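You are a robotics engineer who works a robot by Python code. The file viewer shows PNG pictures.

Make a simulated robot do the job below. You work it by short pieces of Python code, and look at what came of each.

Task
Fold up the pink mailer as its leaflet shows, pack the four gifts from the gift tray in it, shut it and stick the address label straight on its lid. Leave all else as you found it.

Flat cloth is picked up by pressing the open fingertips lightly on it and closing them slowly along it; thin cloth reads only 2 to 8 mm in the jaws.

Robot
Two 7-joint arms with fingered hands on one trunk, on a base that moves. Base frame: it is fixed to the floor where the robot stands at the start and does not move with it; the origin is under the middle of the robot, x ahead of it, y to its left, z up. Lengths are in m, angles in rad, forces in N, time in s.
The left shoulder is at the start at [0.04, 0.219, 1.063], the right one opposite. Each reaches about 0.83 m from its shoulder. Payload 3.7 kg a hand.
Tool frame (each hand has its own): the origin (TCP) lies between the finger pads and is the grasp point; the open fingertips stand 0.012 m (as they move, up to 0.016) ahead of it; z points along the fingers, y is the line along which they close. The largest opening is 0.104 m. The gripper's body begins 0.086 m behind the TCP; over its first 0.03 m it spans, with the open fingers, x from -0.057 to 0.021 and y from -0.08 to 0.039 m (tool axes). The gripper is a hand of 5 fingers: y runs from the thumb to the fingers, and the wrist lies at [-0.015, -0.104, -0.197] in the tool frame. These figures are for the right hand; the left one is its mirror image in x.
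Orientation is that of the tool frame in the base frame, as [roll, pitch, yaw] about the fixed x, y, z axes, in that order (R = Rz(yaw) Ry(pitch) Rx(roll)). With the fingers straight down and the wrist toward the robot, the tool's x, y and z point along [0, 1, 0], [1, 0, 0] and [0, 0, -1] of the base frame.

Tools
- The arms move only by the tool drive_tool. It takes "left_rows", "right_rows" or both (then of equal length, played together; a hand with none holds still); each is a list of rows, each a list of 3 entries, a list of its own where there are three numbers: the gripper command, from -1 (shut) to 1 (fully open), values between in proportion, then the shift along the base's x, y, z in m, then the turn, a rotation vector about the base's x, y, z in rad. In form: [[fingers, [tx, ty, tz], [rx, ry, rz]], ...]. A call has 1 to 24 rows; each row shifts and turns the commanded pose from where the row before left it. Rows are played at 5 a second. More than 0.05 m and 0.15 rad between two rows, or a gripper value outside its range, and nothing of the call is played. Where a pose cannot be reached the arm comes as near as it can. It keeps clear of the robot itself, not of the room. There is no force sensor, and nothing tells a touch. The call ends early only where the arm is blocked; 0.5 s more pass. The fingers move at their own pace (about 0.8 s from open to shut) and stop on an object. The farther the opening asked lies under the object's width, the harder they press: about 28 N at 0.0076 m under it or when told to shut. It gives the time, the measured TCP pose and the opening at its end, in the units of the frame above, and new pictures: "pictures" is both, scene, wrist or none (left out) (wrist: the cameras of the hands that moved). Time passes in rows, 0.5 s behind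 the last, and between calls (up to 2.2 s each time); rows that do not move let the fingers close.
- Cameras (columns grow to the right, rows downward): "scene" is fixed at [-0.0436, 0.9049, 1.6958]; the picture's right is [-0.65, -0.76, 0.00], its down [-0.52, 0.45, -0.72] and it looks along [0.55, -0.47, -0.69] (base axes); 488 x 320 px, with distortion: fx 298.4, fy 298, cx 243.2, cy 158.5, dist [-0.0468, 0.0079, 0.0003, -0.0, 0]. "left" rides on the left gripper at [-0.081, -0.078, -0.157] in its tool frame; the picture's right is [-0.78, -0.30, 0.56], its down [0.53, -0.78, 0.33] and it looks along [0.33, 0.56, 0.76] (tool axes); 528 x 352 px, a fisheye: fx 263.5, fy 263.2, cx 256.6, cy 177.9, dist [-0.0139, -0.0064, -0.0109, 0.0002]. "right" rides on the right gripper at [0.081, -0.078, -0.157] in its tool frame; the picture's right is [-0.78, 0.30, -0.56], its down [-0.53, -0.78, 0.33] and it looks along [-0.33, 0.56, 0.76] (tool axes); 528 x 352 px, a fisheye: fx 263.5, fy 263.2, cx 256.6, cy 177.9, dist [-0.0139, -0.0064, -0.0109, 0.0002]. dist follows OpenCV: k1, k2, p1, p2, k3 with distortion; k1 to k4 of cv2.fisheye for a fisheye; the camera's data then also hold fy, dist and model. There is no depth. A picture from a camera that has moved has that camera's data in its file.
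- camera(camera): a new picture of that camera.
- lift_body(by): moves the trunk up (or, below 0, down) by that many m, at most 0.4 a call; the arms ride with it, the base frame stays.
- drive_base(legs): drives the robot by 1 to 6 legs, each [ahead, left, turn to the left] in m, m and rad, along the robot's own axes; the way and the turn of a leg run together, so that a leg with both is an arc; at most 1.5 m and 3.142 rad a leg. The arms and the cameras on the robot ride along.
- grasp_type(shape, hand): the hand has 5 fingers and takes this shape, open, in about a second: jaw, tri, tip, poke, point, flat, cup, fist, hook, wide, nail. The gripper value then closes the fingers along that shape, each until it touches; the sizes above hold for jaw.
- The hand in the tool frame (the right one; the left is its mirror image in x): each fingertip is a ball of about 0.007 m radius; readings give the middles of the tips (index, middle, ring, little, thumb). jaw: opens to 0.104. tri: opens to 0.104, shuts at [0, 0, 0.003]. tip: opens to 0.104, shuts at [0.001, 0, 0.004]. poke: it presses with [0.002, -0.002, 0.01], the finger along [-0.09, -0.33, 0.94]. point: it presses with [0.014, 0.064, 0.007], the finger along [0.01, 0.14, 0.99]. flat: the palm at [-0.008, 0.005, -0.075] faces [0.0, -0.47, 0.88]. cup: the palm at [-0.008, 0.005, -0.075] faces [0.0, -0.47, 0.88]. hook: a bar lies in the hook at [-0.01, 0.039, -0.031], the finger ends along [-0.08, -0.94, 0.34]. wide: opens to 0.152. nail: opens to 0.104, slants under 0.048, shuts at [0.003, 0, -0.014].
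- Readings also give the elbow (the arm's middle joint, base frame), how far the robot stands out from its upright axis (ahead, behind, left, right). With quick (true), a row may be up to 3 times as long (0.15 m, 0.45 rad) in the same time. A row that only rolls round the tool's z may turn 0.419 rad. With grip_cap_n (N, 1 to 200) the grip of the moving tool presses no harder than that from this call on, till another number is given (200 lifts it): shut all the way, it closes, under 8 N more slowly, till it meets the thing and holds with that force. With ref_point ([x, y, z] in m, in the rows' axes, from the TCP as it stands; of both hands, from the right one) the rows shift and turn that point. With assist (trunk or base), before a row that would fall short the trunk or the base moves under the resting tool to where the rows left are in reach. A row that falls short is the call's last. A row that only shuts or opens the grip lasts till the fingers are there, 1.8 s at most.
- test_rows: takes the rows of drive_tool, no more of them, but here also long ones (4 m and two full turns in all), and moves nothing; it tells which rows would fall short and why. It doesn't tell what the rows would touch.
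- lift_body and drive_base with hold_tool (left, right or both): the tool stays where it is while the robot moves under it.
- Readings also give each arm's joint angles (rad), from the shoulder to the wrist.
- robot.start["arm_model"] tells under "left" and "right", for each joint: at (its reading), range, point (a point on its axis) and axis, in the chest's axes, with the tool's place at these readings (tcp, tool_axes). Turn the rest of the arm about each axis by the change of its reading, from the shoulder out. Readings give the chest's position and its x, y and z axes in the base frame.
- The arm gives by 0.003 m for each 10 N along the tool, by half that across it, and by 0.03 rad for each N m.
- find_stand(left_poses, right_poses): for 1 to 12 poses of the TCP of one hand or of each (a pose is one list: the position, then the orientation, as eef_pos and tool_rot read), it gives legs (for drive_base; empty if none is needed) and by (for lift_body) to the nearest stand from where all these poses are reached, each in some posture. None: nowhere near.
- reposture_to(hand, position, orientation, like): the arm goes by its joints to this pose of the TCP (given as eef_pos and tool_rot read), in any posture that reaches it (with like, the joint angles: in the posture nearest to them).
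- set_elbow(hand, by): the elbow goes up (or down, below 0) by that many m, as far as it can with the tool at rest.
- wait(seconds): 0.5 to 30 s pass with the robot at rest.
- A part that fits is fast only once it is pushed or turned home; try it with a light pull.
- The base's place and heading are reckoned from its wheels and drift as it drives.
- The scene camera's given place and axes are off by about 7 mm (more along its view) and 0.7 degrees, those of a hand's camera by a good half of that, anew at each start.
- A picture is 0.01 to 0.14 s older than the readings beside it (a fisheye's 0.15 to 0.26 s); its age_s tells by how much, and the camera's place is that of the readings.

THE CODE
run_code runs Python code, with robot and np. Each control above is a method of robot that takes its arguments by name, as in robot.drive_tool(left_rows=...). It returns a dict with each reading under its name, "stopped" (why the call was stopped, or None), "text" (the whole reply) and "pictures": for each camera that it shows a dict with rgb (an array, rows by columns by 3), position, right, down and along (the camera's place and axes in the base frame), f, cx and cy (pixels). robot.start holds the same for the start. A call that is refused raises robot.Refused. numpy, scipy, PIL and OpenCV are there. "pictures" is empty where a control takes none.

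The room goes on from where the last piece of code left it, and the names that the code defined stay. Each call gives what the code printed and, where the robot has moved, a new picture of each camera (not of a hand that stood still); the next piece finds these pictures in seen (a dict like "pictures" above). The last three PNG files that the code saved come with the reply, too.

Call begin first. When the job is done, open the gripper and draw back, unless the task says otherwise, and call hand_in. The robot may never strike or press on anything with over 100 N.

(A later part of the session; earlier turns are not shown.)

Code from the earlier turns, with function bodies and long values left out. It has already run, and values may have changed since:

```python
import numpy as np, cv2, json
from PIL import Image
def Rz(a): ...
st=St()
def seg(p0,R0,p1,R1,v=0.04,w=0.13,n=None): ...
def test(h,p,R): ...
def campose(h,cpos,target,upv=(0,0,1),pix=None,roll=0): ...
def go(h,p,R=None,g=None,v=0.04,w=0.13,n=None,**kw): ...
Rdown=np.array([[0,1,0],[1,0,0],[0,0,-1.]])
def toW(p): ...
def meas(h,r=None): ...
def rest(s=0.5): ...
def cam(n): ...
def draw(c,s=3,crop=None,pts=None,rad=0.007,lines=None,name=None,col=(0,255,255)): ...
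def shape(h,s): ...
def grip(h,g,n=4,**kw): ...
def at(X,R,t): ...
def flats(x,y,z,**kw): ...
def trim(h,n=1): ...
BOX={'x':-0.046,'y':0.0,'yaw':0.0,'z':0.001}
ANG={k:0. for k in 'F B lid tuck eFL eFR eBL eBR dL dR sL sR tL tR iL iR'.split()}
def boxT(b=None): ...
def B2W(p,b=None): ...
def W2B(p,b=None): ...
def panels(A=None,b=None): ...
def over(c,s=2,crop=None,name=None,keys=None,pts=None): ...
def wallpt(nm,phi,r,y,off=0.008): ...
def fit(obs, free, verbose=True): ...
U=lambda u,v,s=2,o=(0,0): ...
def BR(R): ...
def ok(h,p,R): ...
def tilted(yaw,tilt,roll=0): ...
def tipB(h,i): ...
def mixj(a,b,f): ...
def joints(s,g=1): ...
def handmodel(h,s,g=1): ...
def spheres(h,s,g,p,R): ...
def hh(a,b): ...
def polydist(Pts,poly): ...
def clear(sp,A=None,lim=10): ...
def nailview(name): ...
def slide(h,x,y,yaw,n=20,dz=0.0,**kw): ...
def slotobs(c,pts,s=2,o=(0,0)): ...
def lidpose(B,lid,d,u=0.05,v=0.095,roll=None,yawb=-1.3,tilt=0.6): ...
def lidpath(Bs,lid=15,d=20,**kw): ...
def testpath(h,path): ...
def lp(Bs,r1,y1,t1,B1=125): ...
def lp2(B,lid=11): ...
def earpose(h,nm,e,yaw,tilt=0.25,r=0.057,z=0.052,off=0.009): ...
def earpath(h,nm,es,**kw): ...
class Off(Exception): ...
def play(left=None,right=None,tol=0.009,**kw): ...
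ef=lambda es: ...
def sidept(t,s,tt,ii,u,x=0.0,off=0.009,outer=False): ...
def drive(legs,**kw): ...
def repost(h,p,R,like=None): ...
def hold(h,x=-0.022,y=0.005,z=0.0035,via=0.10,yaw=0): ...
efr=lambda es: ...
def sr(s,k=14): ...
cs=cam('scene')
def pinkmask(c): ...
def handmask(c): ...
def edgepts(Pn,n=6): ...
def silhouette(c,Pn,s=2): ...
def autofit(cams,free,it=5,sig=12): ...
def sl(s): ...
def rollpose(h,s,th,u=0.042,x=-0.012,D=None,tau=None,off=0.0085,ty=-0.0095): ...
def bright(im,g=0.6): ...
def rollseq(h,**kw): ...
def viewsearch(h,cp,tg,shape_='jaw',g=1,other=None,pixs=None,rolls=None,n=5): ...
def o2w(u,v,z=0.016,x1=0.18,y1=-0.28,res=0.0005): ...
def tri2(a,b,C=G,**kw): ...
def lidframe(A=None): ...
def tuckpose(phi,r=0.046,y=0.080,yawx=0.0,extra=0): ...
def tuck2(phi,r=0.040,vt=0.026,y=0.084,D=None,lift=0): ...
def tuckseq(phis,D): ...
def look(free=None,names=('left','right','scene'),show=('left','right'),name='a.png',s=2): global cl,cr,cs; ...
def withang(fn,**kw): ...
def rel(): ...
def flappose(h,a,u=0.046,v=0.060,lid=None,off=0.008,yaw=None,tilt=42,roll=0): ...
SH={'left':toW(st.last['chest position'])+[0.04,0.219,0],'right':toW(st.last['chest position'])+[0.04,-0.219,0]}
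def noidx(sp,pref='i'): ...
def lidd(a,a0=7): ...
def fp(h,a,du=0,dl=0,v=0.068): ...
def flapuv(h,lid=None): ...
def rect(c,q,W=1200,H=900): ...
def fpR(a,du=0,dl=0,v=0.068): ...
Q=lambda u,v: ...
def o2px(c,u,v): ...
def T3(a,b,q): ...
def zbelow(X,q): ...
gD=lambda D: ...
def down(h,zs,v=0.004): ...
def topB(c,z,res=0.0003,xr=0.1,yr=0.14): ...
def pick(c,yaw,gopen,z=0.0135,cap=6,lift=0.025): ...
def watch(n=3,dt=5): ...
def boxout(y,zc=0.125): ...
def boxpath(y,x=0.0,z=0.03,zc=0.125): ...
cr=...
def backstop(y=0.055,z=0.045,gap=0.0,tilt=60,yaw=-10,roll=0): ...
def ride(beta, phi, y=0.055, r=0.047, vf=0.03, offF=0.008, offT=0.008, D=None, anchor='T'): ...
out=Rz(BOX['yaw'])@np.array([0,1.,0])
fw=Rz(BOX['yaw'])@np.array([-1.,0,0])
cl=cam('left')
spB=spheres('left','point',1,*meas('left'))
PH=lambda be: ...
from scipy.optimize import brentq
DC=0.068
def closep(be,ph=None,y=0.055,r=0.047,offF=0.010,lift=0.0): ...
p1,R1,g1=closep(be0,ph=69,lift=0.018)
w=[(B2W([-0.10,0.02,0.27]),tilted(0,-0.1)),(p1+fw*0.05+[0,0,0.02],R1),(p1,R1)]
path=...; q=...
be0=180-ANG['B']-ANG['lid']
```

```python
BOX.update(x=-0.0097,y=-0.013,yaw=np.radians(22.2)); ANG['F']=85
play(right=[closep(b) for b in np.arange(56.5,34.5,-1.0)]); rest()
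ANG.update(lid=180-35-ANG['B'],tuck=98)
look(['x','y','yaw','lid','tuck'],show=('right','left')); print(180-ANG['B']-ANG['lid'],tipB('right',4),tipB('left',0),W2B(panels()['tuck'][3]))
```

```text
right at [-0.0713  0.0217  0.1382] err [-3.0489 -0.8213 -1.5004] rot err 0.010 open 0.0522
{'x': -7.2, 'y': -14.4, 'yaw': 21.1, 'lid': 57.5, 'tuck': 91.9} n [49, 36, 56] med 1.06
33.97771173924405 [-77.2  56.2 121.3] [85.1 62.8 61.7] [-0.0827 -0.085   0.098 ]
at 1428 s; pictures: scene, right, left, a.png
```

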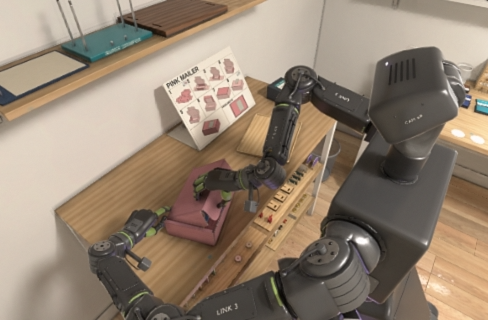

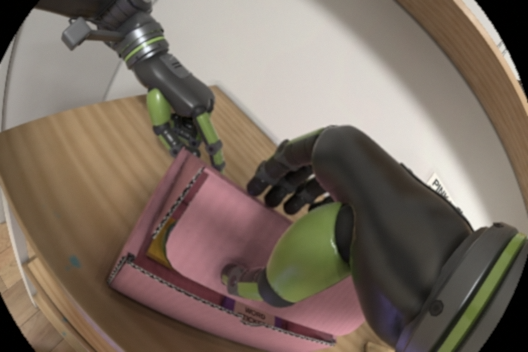

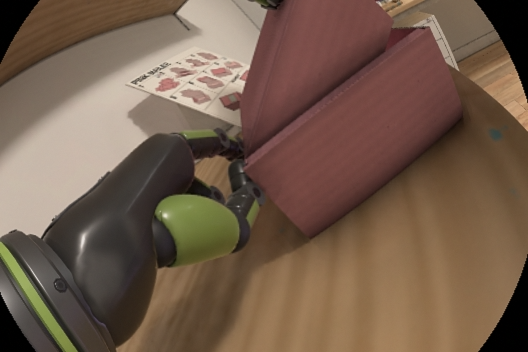

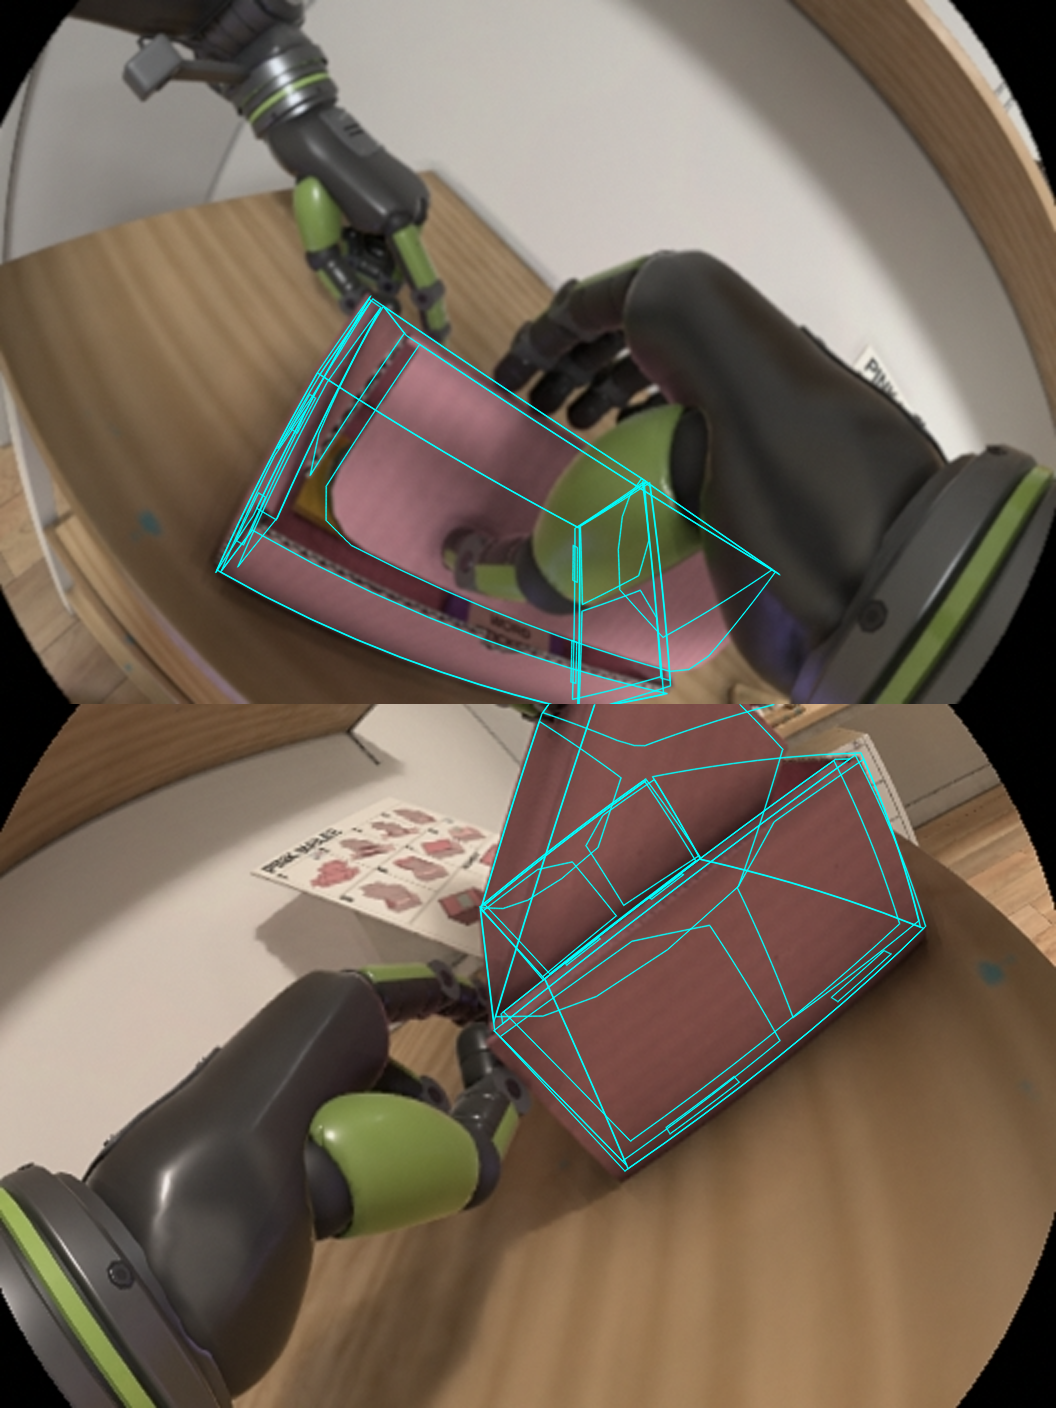

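```python
s=[closep(b,ph=f) for b,f in zip(np.linspace(34,30.5,14),np.linspace(97,110,14))]
play(right=s); rest()
ANG.update(lid=180-30.5-ANG['B'],tuck=104)
look(['x','y','yaw','lid','tuck'],show=None); print(180-ANG['B']-ANG['lid'],tipB('right',4),tipB('left',0),W2B(panels()['tuck'][3]))
Image.fromarray(np.vstack([over(cr,4,(90,140,400,352),keys=['tuck','F','tL']),over(cs,8,(130,145,285,260),keys=['tuck','F','tL','lid'])])).save('a.png')
```

```text
right at [-0.0633  0.0232  0.1221] err [-2.0748 -0.5847 -1.9488] rot err 0.009 open 0.0521
{'x': -5.0, 'y': -16.0, 'yaw': 22.1, 'lid': 63.1, 'tuck': 112.6} n [58, 29, 52] med 1.34
28.402430460759305 [-68.6  58.8 103.3] [85.  63.8 61. ] [-0.0601 -0.085   0.0752]
at 1432 s; pictures: scene, right, a.png
```

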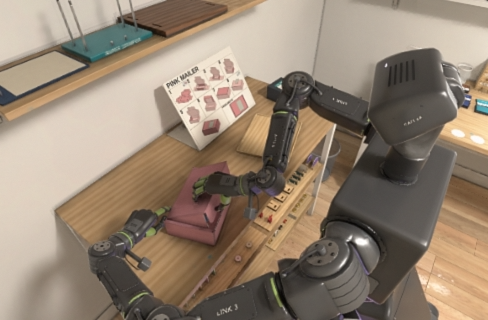

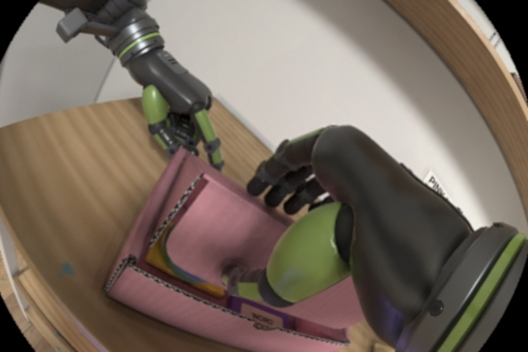

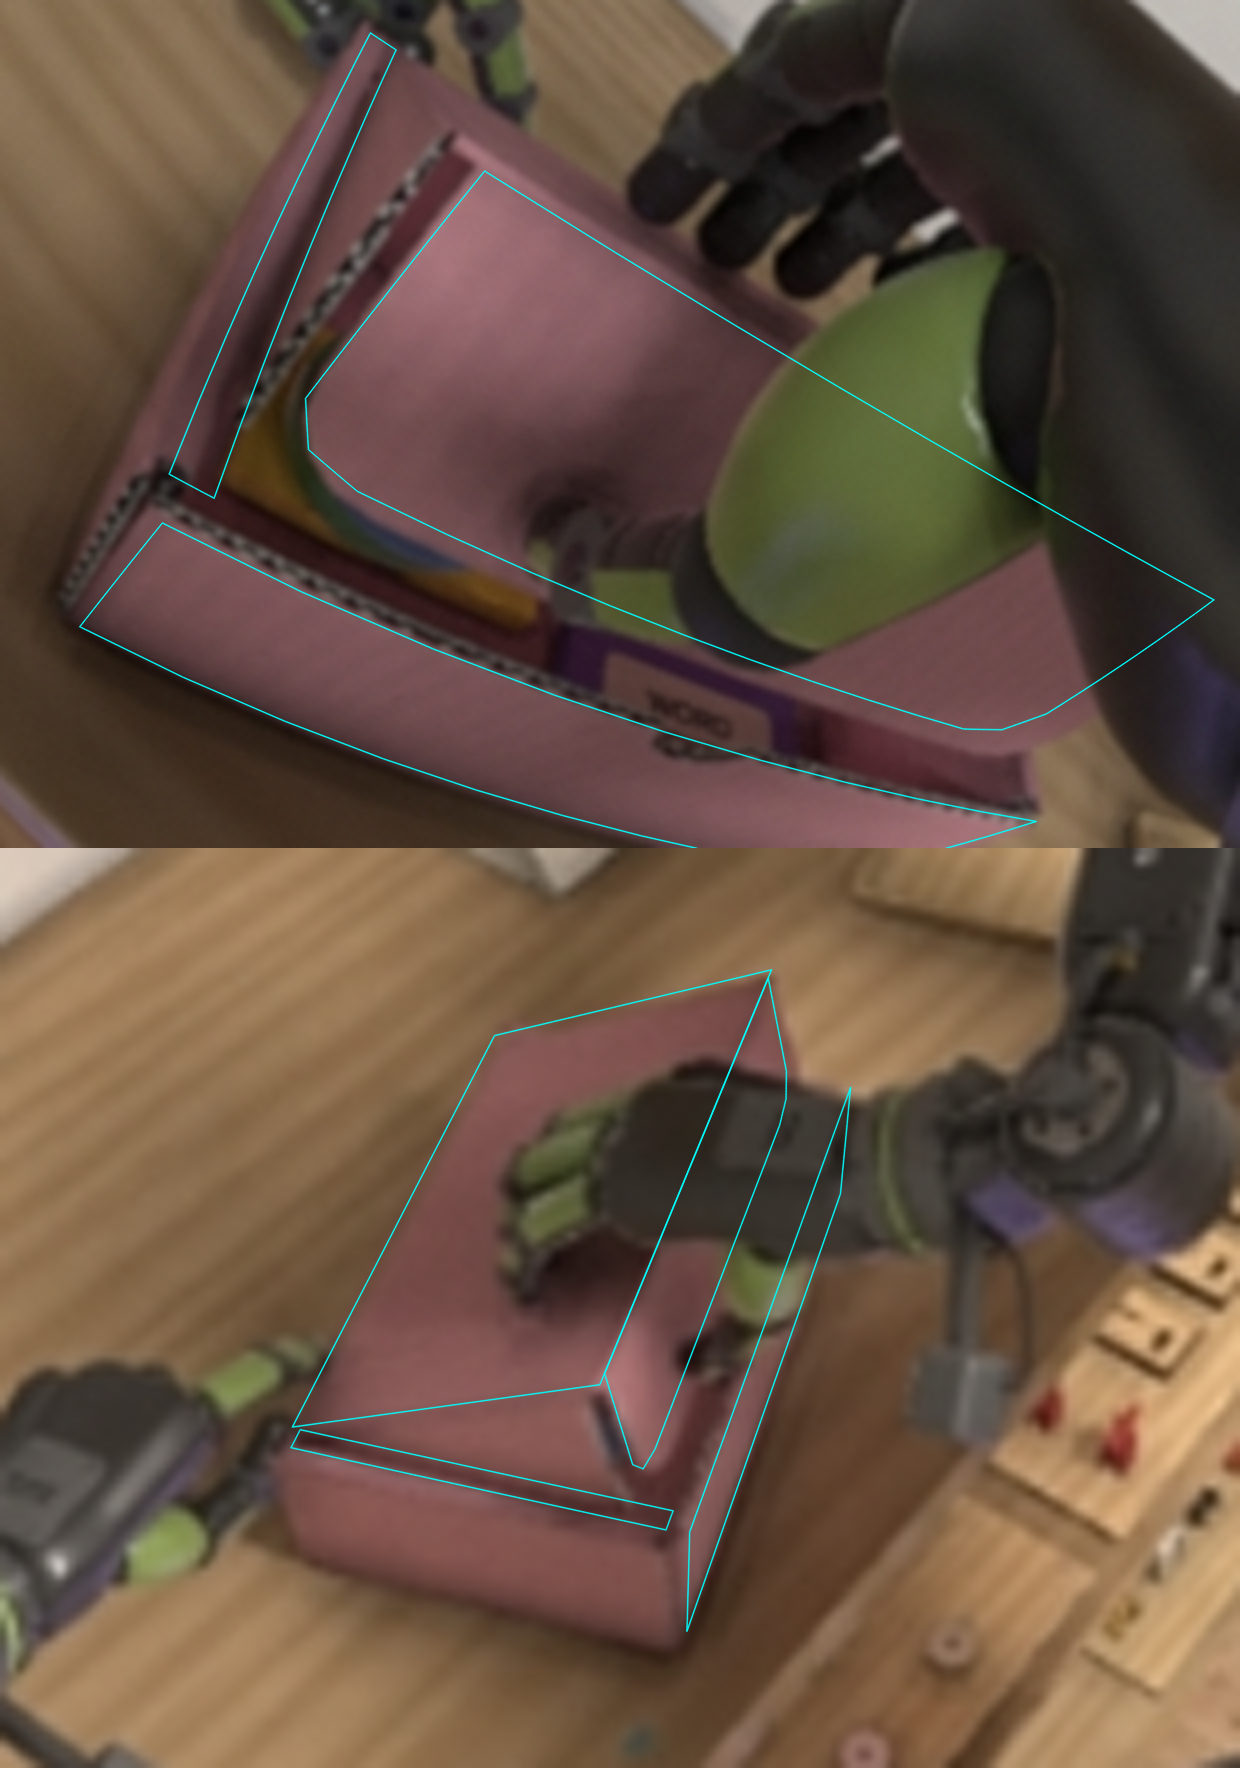

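```python
BOX.update(x=-0.0072,y=-0.0144,yaw=np.radians(21.1))
s=[closep(b,ph=f) for b,f in zip(np.linspace(30,22.5,14),np.linspace(110,108,14))]
play(right=s); rest()
ANG.update(lid=180-22-ANG['B'],tuck=104)
look(None,show=None); print(tipB('right',4),tipB('right',1),tipB('left',0))
Image.fromarray(np.vstack([draw(cr,4,(90,140,400,352)),over(cs,8,(130,145,285,260),keys=['tuck','F','tL','lid'])])).save('a.png')
```

```text
right at [-0.0708  0.0194  0.1077] err [-2.4585 -1.5428 -0.3508] rot err 0.007 open 0.053
[-73.9  54.6  84.5] [-17.6  43.5 122.4] [85.3 64.8 62.3]
at 1436 s; pictures: scene, right, left, a.png
```

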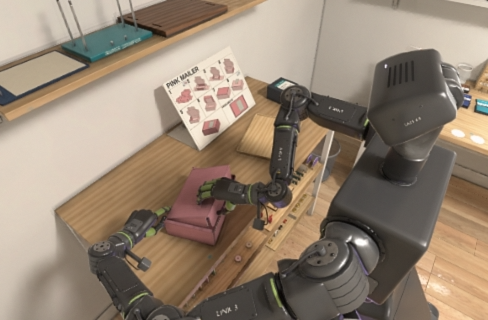

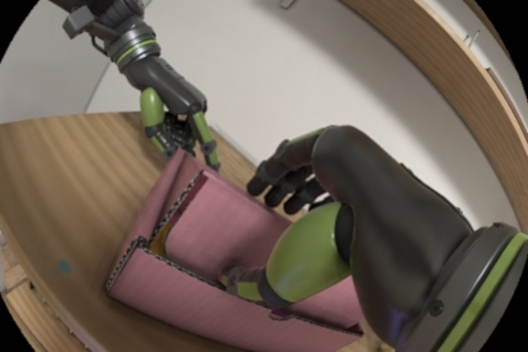

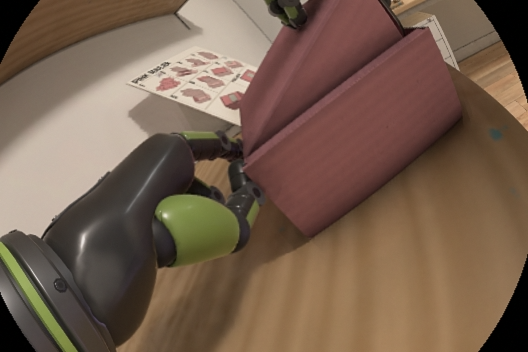

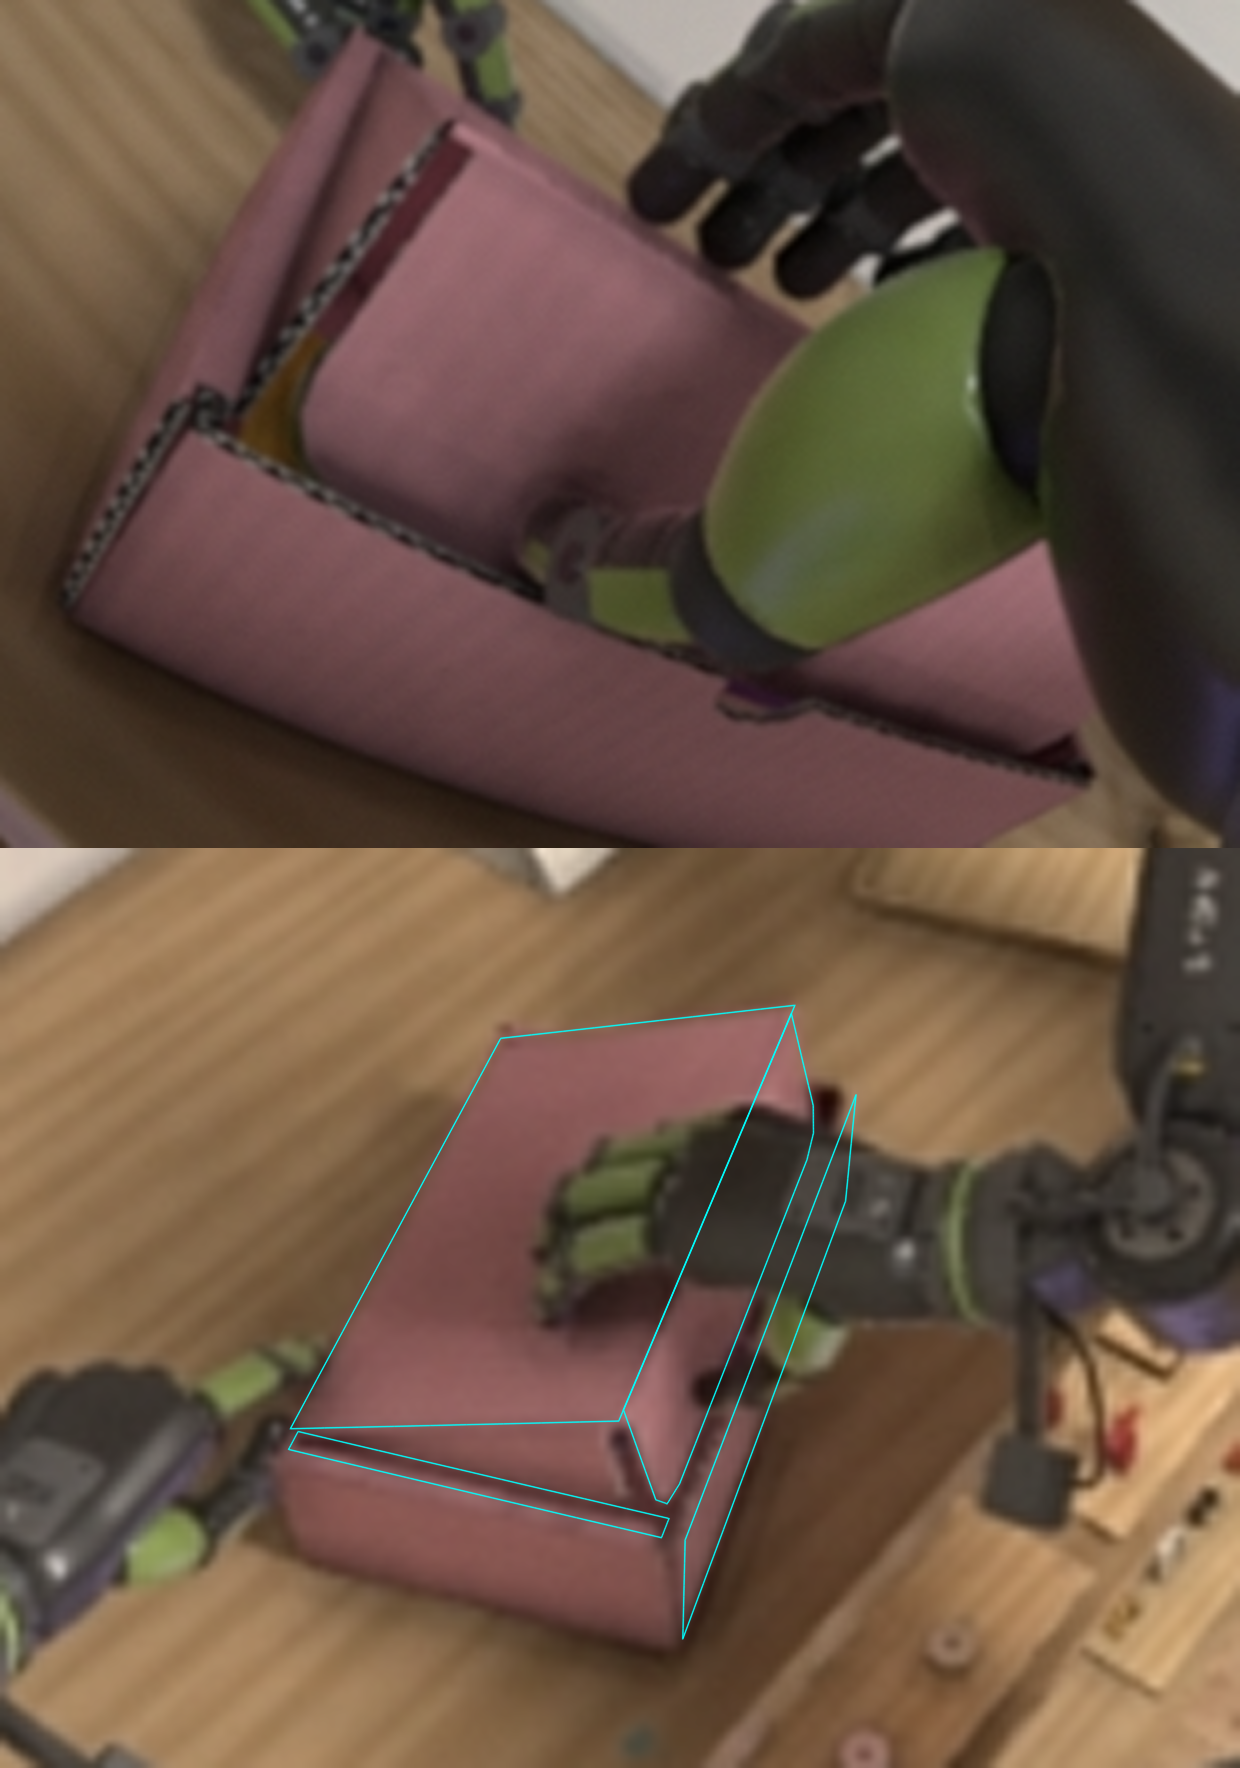

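```python
def lidpress(be,v,y,tilt,D,off=0.008):
    o,d,n,a=lidframe(dict(ANG,lid=180-be-ANG['B'])); F=o+d*v-n*off+[0,y,0]; R=tilted(0,np.radians(tilt))
    return at(B2W(F),R,[0,D/2-0.001,0.004]),R,gD(D)
p,R=st.cmd['right']; Fc=W2B(p+R@[0,DC/2-0.001,0.004]); t0=np.degrees(np.arcsin(R[2,1]))
o,d,n,a=lidframe(dict(ANG,lid=180-22.5-ANG['B'])); v0=(Fc-o)@d; print(Fc,t0,v0,-(Fc-o)@n)
s=[lidpress(b,v0,0.055,t,DC,off=f) for b,t,f in zip(np.linspace(22.3,19.5,12),np.linspace(t0-1,16,12),np.linspace(0.010,0.0075,12))]
play(right=s,quiet=True)
play(right=[lidpress(19,v0,0.055,14,D,off=0.0075) for D in np.repeat(np.arange(0.074,0.105,0.006),2)]); rest()
look(None,show=None); print(tipB('right',4),tipB('right',1),tipB('left',0))
Image.fromarray(np.vstack([draw(cr,4,(90,140,400,352)),draw(cs,8,(130,145,285,260))])).save('a.png')
```

```text
[-0.0149  0.055   0.1226] 34.720635616734974 0.10542832201856722 0.009458594562903646
right at [-0.0904  0.0113  0.1065] err [ 0.7836 -0.8104 -0.9335] rot err 0.003 open 0.0905
[-118.3   54.2   89.4] [-17.7  42.5 115.2] [84.4 62.3 61.7]
at 1443 s; pictures: scene, right, left, a.png
```

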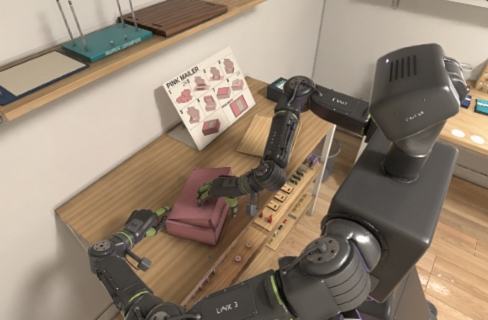

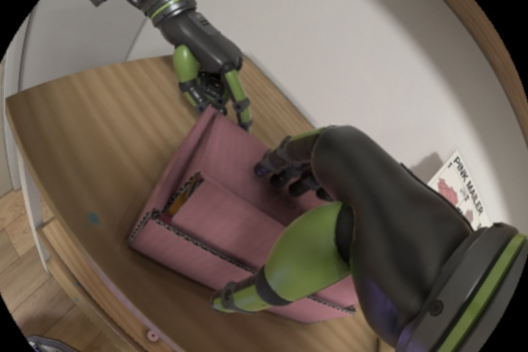

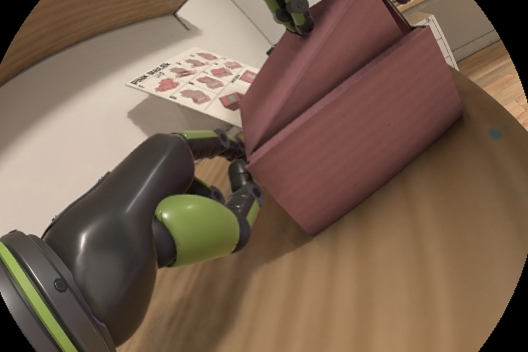

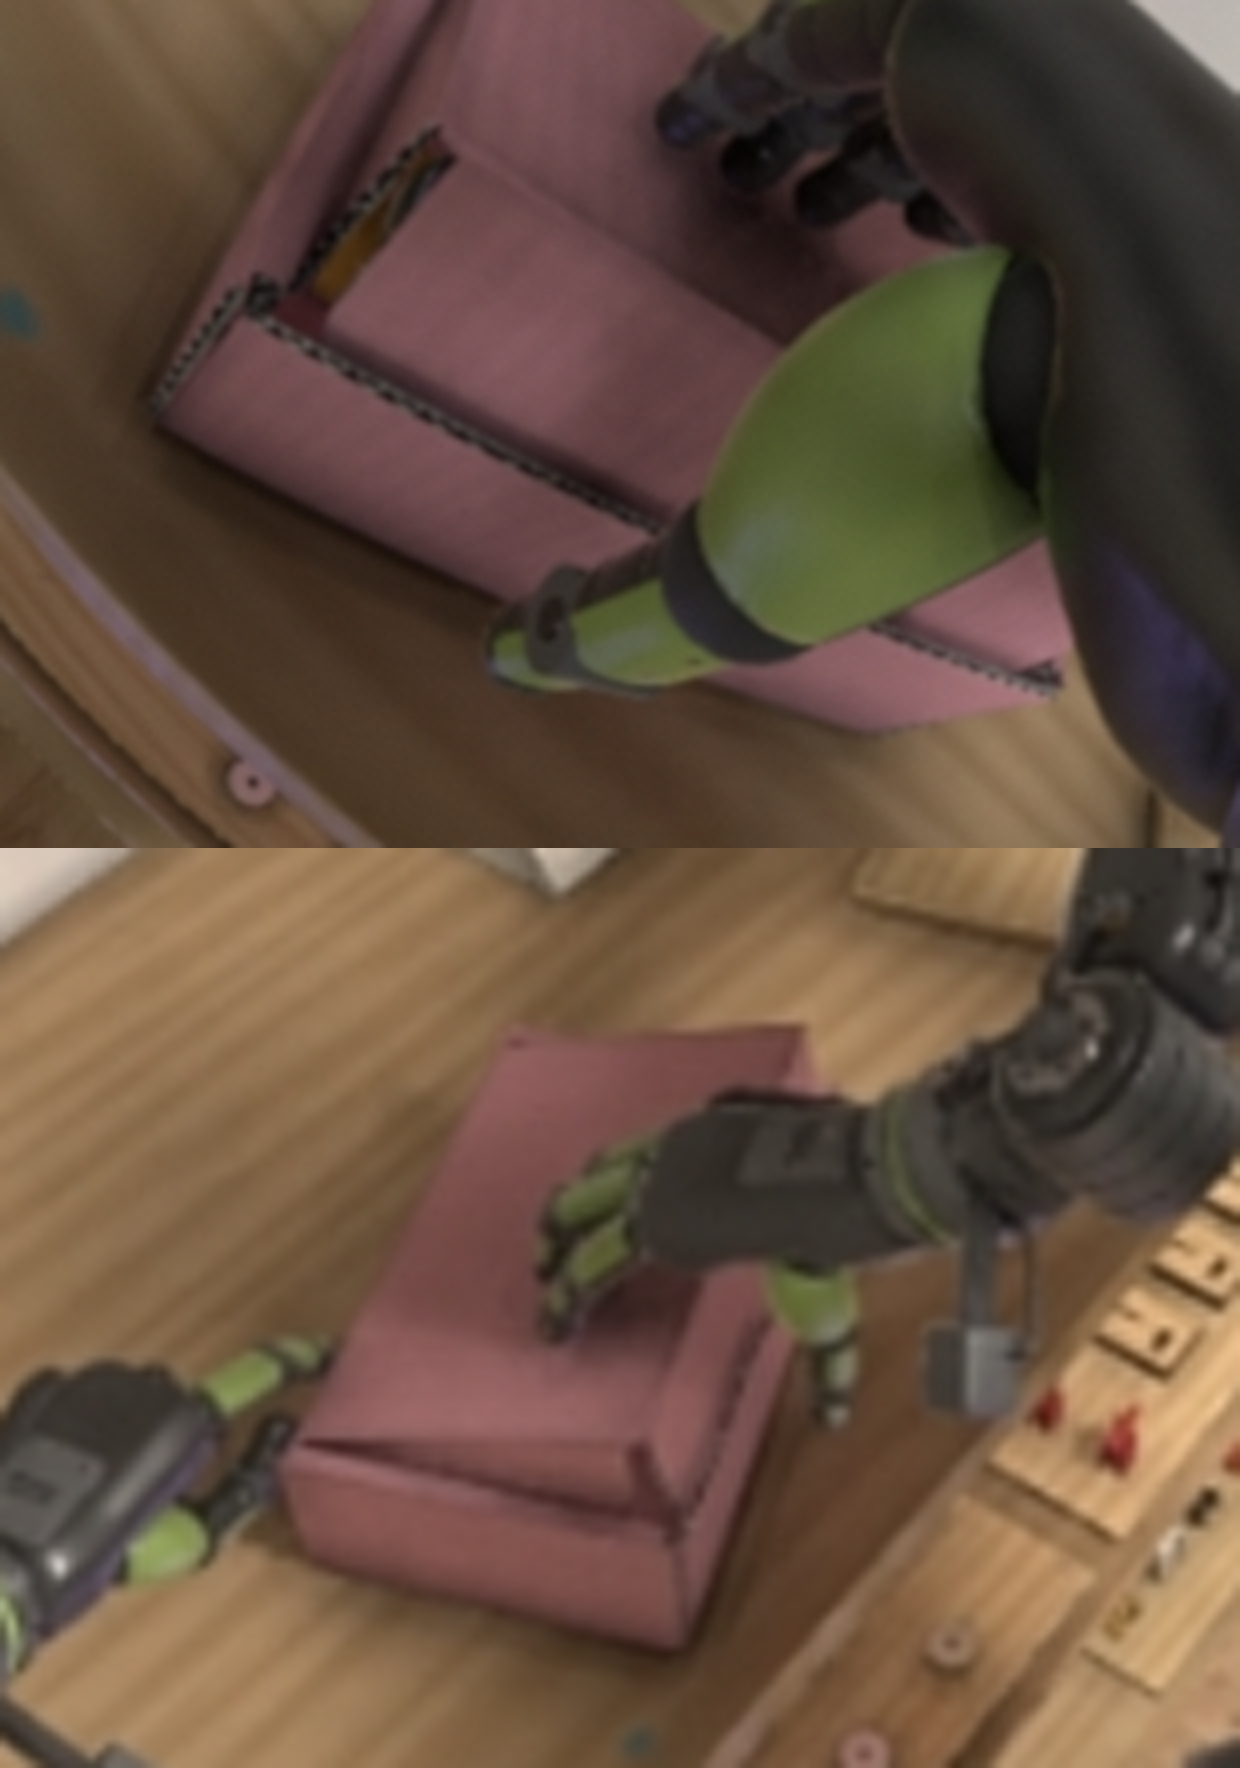

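```python
DD=0.104
play(right=[lidpress(b,v0,0.055,t,DD,off=0.0078) for b,t in zip(np.linspace(18,5,14),np.linspace(13,2,14))]); rest(); print(tipB('right',1))
for b in (3,1.5,0,-1.5,-3):
    play(right=[lidpress(b,v0,0.055,0,DD,off=0.0078)]*2,quiet=True); rest(); print(b,((meas('right')[0]-st.cmd['right'][0])*1000).round(1),tipB('right',0),tipB('right',1))
    if (meas('right')[0]-st.cmd['right'][0])[2]>0.0045: break
look(None,show=None)
Image.fromarray(np.vstack([draw(cr,4,(90,100,400,312)),draw(cl,4,(210,0,520,240))])).save('a.png')
```

```text
right at [-0.0985  0.0095  0.0936] err [-0.0941  0.1636 -0.0515] rot err 0.002 open 0.0917
[-24.1  44.3  89.5]
3 [-1.1  0.6 -1.7] [-26.   61.8  85.2] [-25.5  45.   84.4]
1.5 [-1.2 -0.2 -2.2] [-26.8  61.   81.9] [-26.9  44.8  80.9]
0 [-1.2 -0.1 -0.7] [-26.9  61.1  81. ] [-27.   44.9  80. ]
-1.5 [-1.  -0.5  2.5] [-27.1  60.5  81.8] [-27.2  44.3  80.9]
-3 [ 0.3 -0.9  4.3] [-26.   59.6  81.1] [-26.2  43.4  80.2]
at 1452 s; pictures: scene, right, a.png
```

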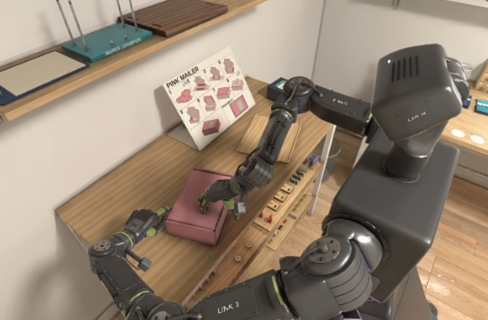

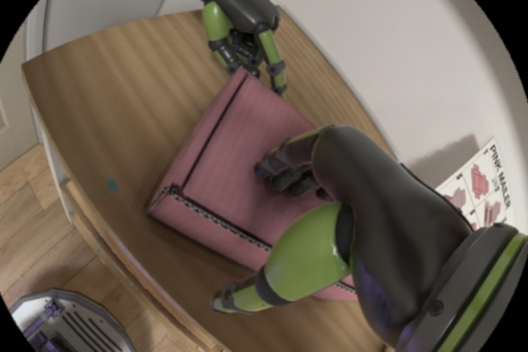

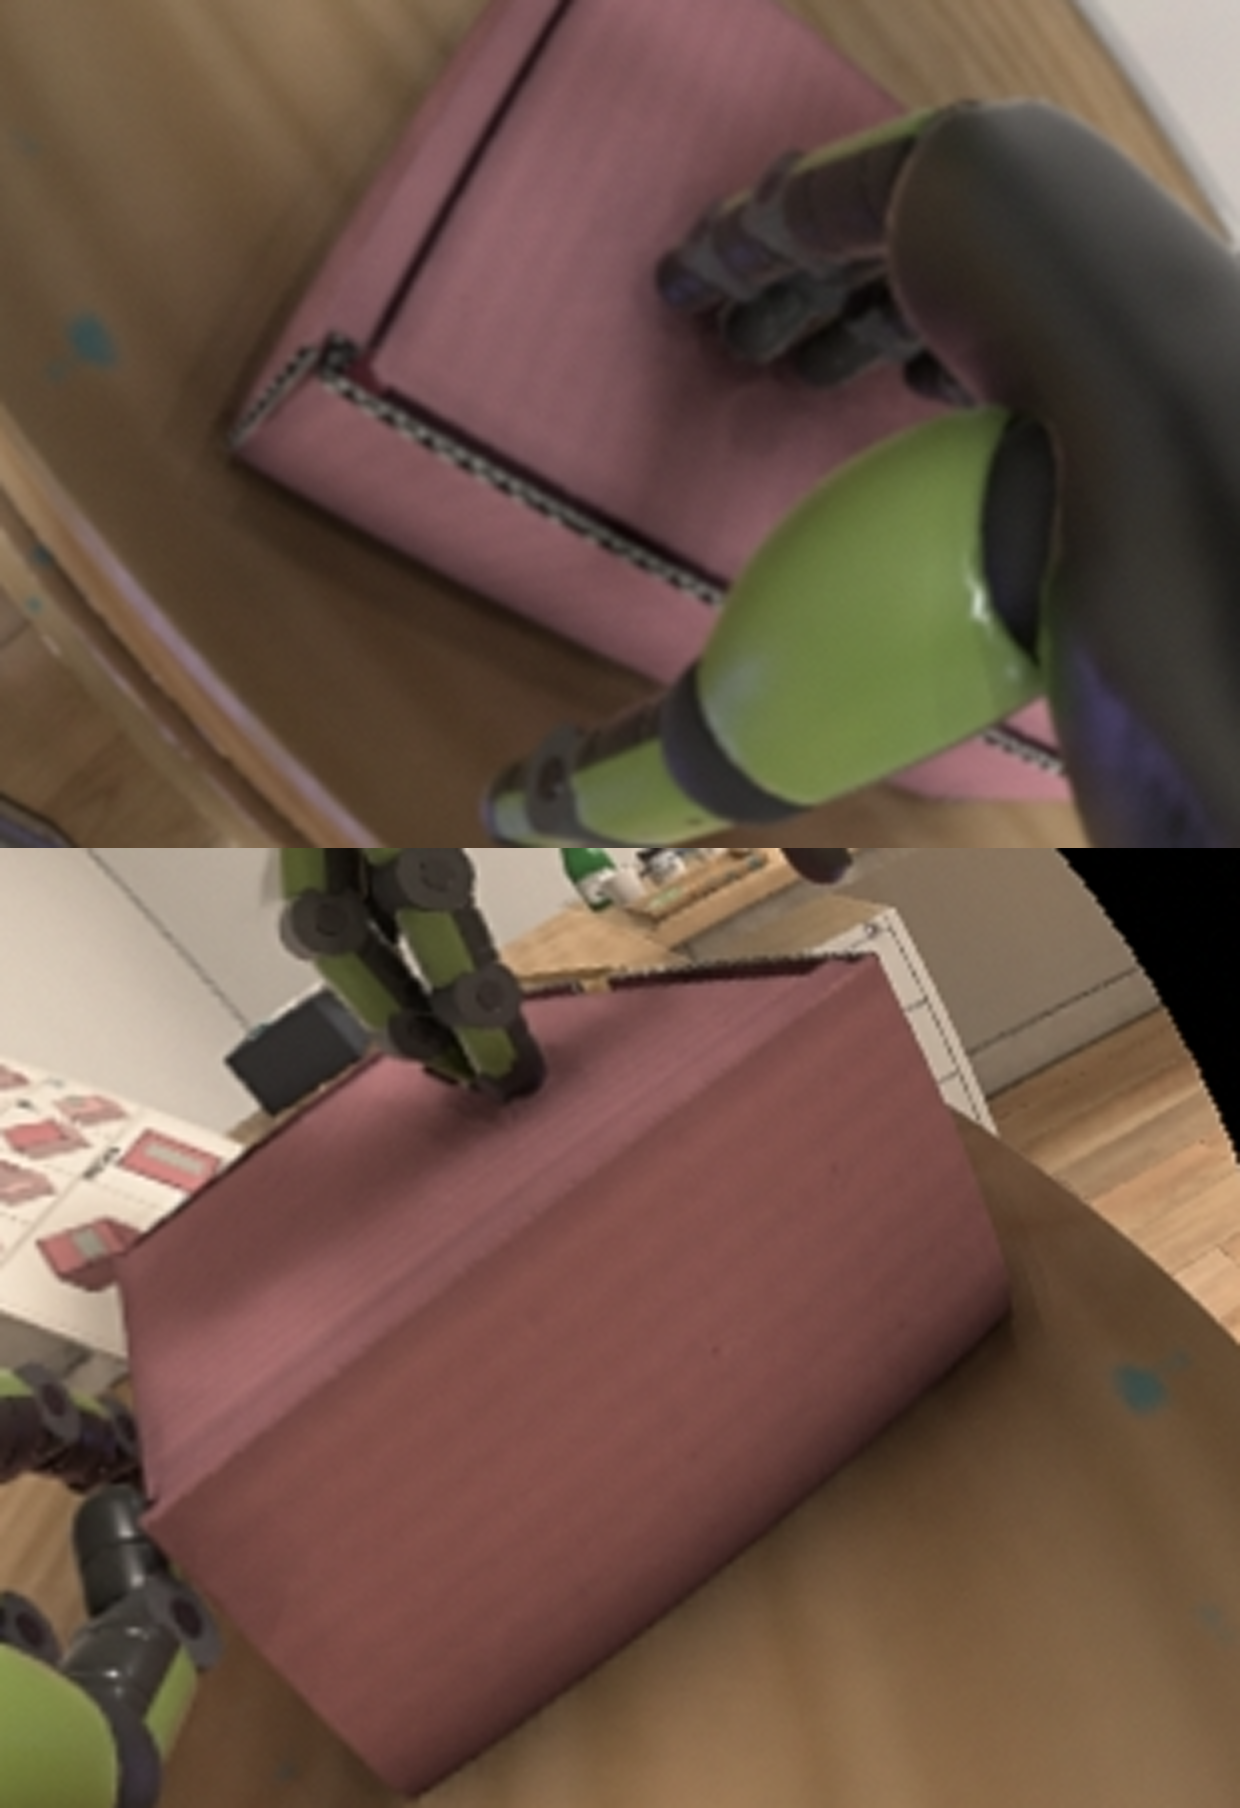

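```python
p,R=st.cmd['left']; go('left',p-fw*0.012,v=0.004,quiet=True); rest(3)
cA=cam('left')
p,R=st.cmd['right']; go('right',p+[0,0,0.018],v=0.002,quiet=True); rest(); print(tipB('right',1)); cB=cam('left'); rest(15); cC=cam('left')
Image.fromarray(np.vstack([draw(c,4,(230,0,500,130)) for c in (cA,cB,cC)])).save('a.png')
```

```text
[-27.1  43.9  92.7]
at 1474 s; pictures: scene, right, left, a.png
```

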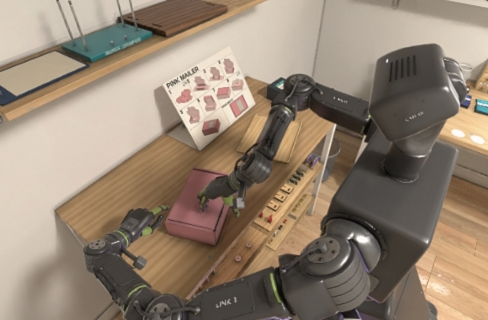

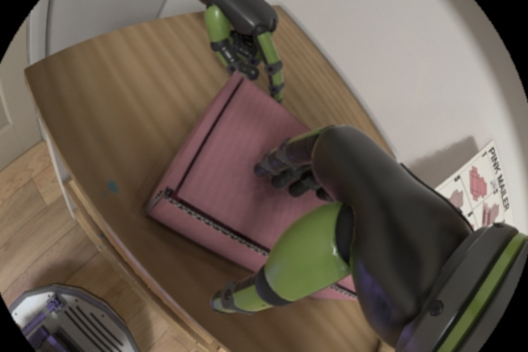

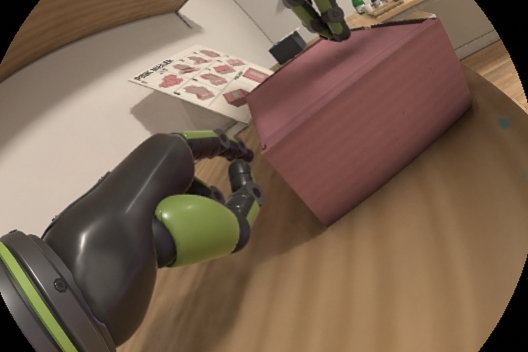

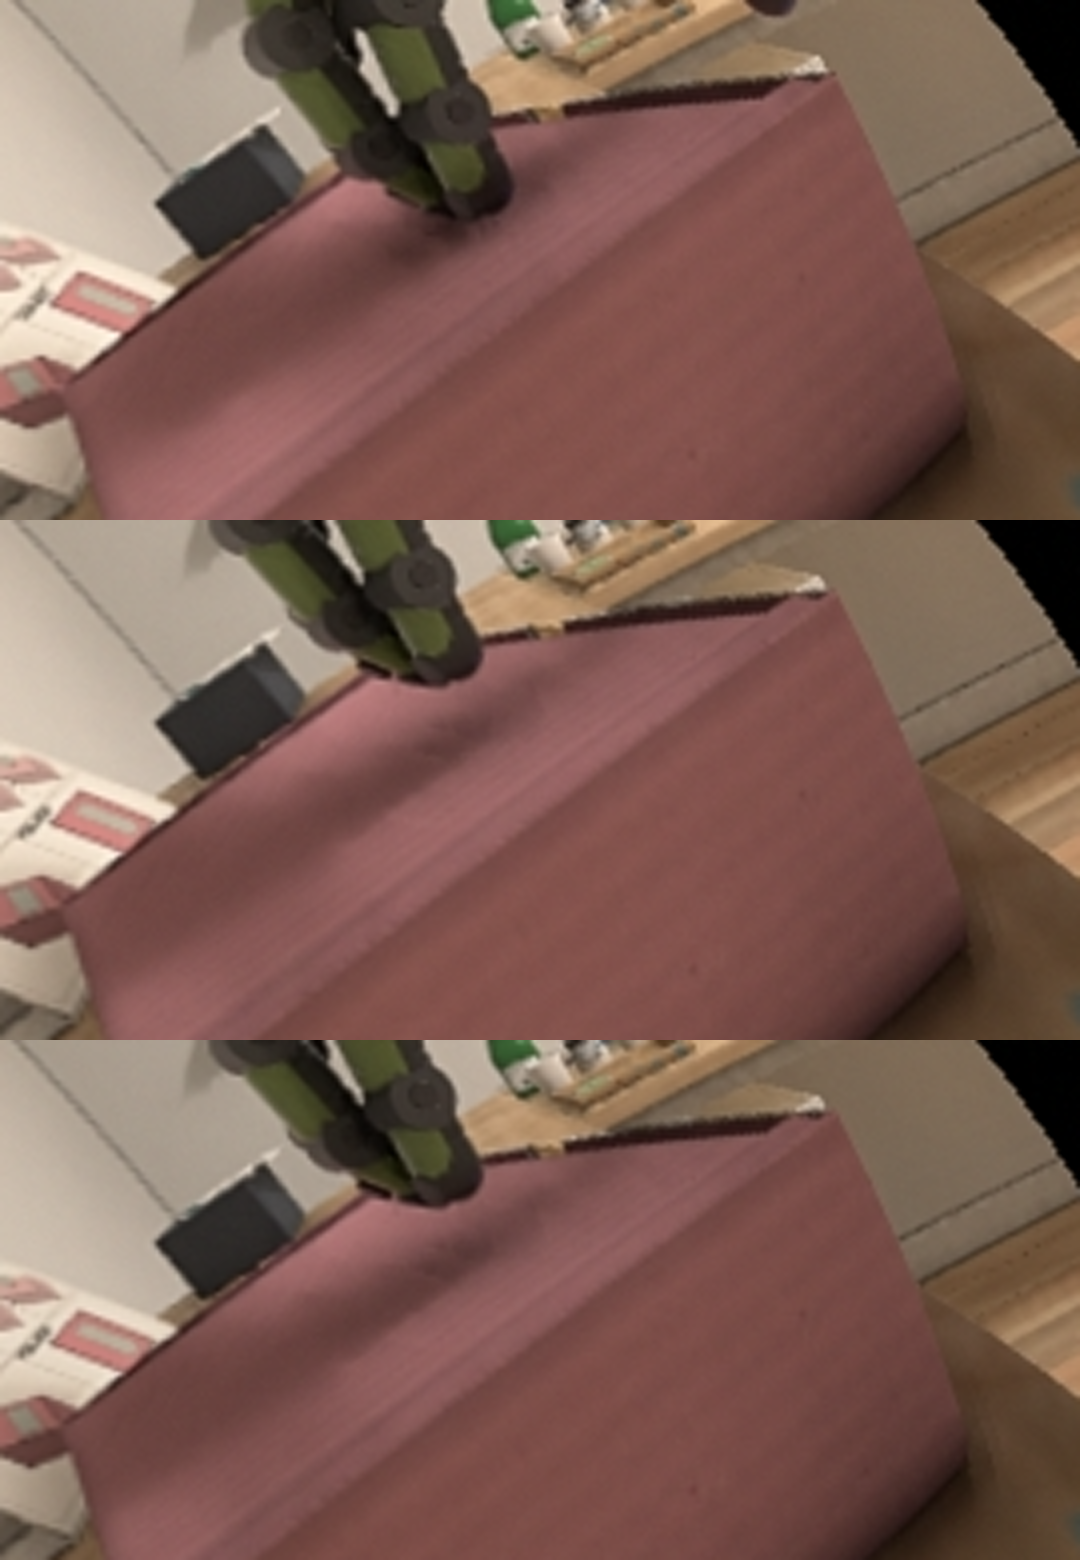

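```python
p,R=st.cmd['left']; go('left',p+out*0.08+[0,0,0.03],v=0.02,quiet=True); go('left',[-0.06,0.24,0.14],quiet=True)
p,R=st.cmd['right']; go('right',p+[0,0,0.05],quiet=True)
go('right',B2W([0.03,-0.10,0.16]),tilted(0,0),quiet=True); trim('right')
ANG.update(lid=92,tuck=88,F=88,B=89)
look(['x','y','yaw'],show=None); cbox=cr
Image.fromarray(topB(cr,0.0745)).save('a.png')
path=seg(*st.cmd['right'],np.array([-0.02,-0.35,0.16]),Rz(0)@Rdown,0.04,0.12)+seg(np.array([-0.02,-0.35,0.16]),Rdown,np.array([0.02,-0.64,0.17]),Rz(-0.5)@Rdown,0.04,0.12)
print(testpath('right',path))
```

```text
{'x': -6.0, 'y': -15.4, 'yaw': 22.0} n [58, 34, 109] med 1.1
every row is in reach
at 1482 s; pictures: scene, right, left, a.png
```

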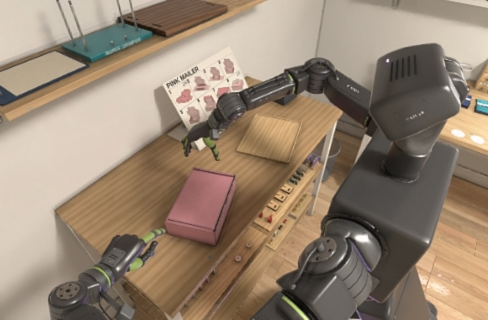

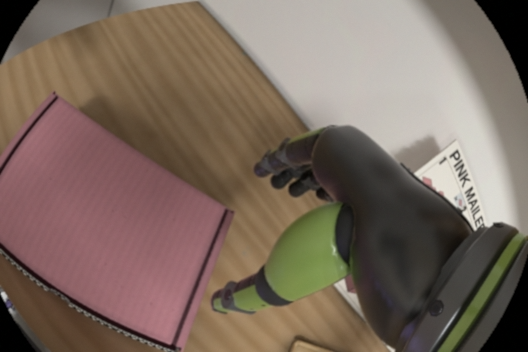

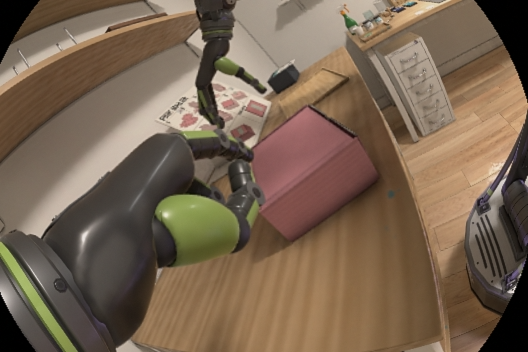

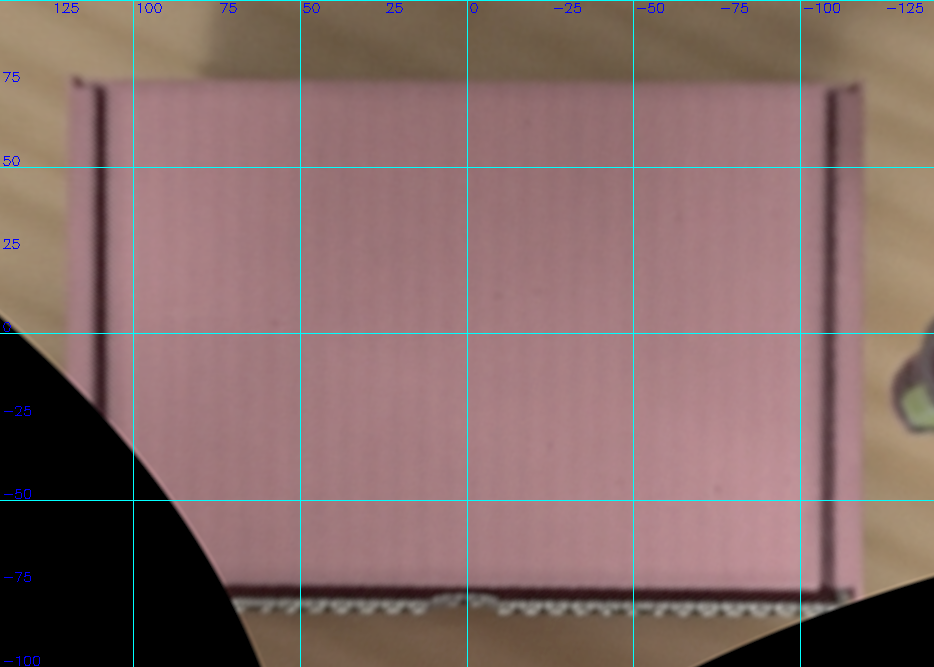

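```python
tg=np.array([0.10,-0.77,0.085]); cands=[]
for cp in [(-0.02,-0.62,0.26),(-0.05,-0.66,0.22),(0.02,-0.60,0.25),(-0.10,-0.62,0.14),(0.0,-0.58,0.13)]:
    for pix,roll in [((200,90),-0.3),((300,70),0.0),((170,160),-0.6)]:
        p,R=campose('right',np.array(cp),tg,pix=pix,roll=roll); sp=spheres('right','jaw',-0.5,p,R)
        dd=np.maximum(abs(sp[0]-[0.14,-0.775,0.045])-[0.085,0.06,0.05],0); dmin=(np.linalg.norm(dd,axis=1)-sp[1]).min()
        t=test('right',p,R).startswith('every')
        print(cp,pix,p,'minz %.3f disp %.3f'%((sp[0][:,2]-sp[1]).min(),dmin),clear(sp,lim=30),t)
```

```text
(-0.02, -0.62, 0.26) (200, 90) [-0.0264 -0.7145  0.091 ] minz 0.078 disp 0.060 {} True
(-0.02, -0.62, 0.26) (300, 70) [ 0.0323 -0.6375  0.0743] minz 0.046 disp 0.033 {} True
(-0.02, -0.62, 0.26) (170, 160) [ 0.0016 -0.7684  0.1373] minz 0.121 disp 0.051 {} True
(-0.05, -0.66, 0.22) (200, 90) [-0.0168 -0.7637  0.0598] minz 0.047 disp 0.046 {} True
(-0.05, -0.66, 0.22) (300, 70) [ 0.0215 -0.6752  0.0406] minz 0.014 disp 0.013 {'table': (13.5, 'r3')} True
(-0.05, -0.66, 0.22) (170, 160) [ 0.0198 -0.8052  0.1124] minz 0.094 disp 0.020 {} True
(0.02, -0.6, 0.25) (200, 90) [-0.0069 -0.6932  0.0823] minz 0.070 disp 0.045 {} True
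(0.02, -0.6, 0.25) (300, 70) [ 0.0683 -0.6322  0.0652] minz 0.037 disp 0.026 {} True
(0.02, -0.6, 0.25) (170, 160) [ 0.0074 -0.7513  0.1297] minz 0.113 disp 0.043 {} True
(-0.1, -0.62, 0.14) (200, 90) [-0.0226 -0.7581  0.0283] minz 0.009 disp 0.054 {'table': (8.6, 't3')} True
(-0.1, -0.62, 0.14) (300, 70) [ 0.0242 -0.6757  0.0022] minz -0.018 disp 0.019 {'table': (-7.6, 't3')} True
(-0.1, -0.62, 0.14) (170, 160) [-0.0069 -0.7846  0.0982] minz 0.074 disp 0.041 {} True
(0.0, -0.58, 0.13) (200, 90) [ 0.0113 -0.7389  0.0198] minz -0.000 disp 0.026 {'table': (-0.2, 't3')} True
(0.0, -0.58, 0.13) (300, 70) [ 0.089  -0.6848 -0.0065] minz -0.026 disp -0.009 {'table': (-8.9, 'l2')} True
(0.0, -0.58, 0.13) (170, 160) [ 0.0138 -0.769   0.0899] minz 0.065 disp 0.022 {} True
at 1482 s; pictures: scene
```

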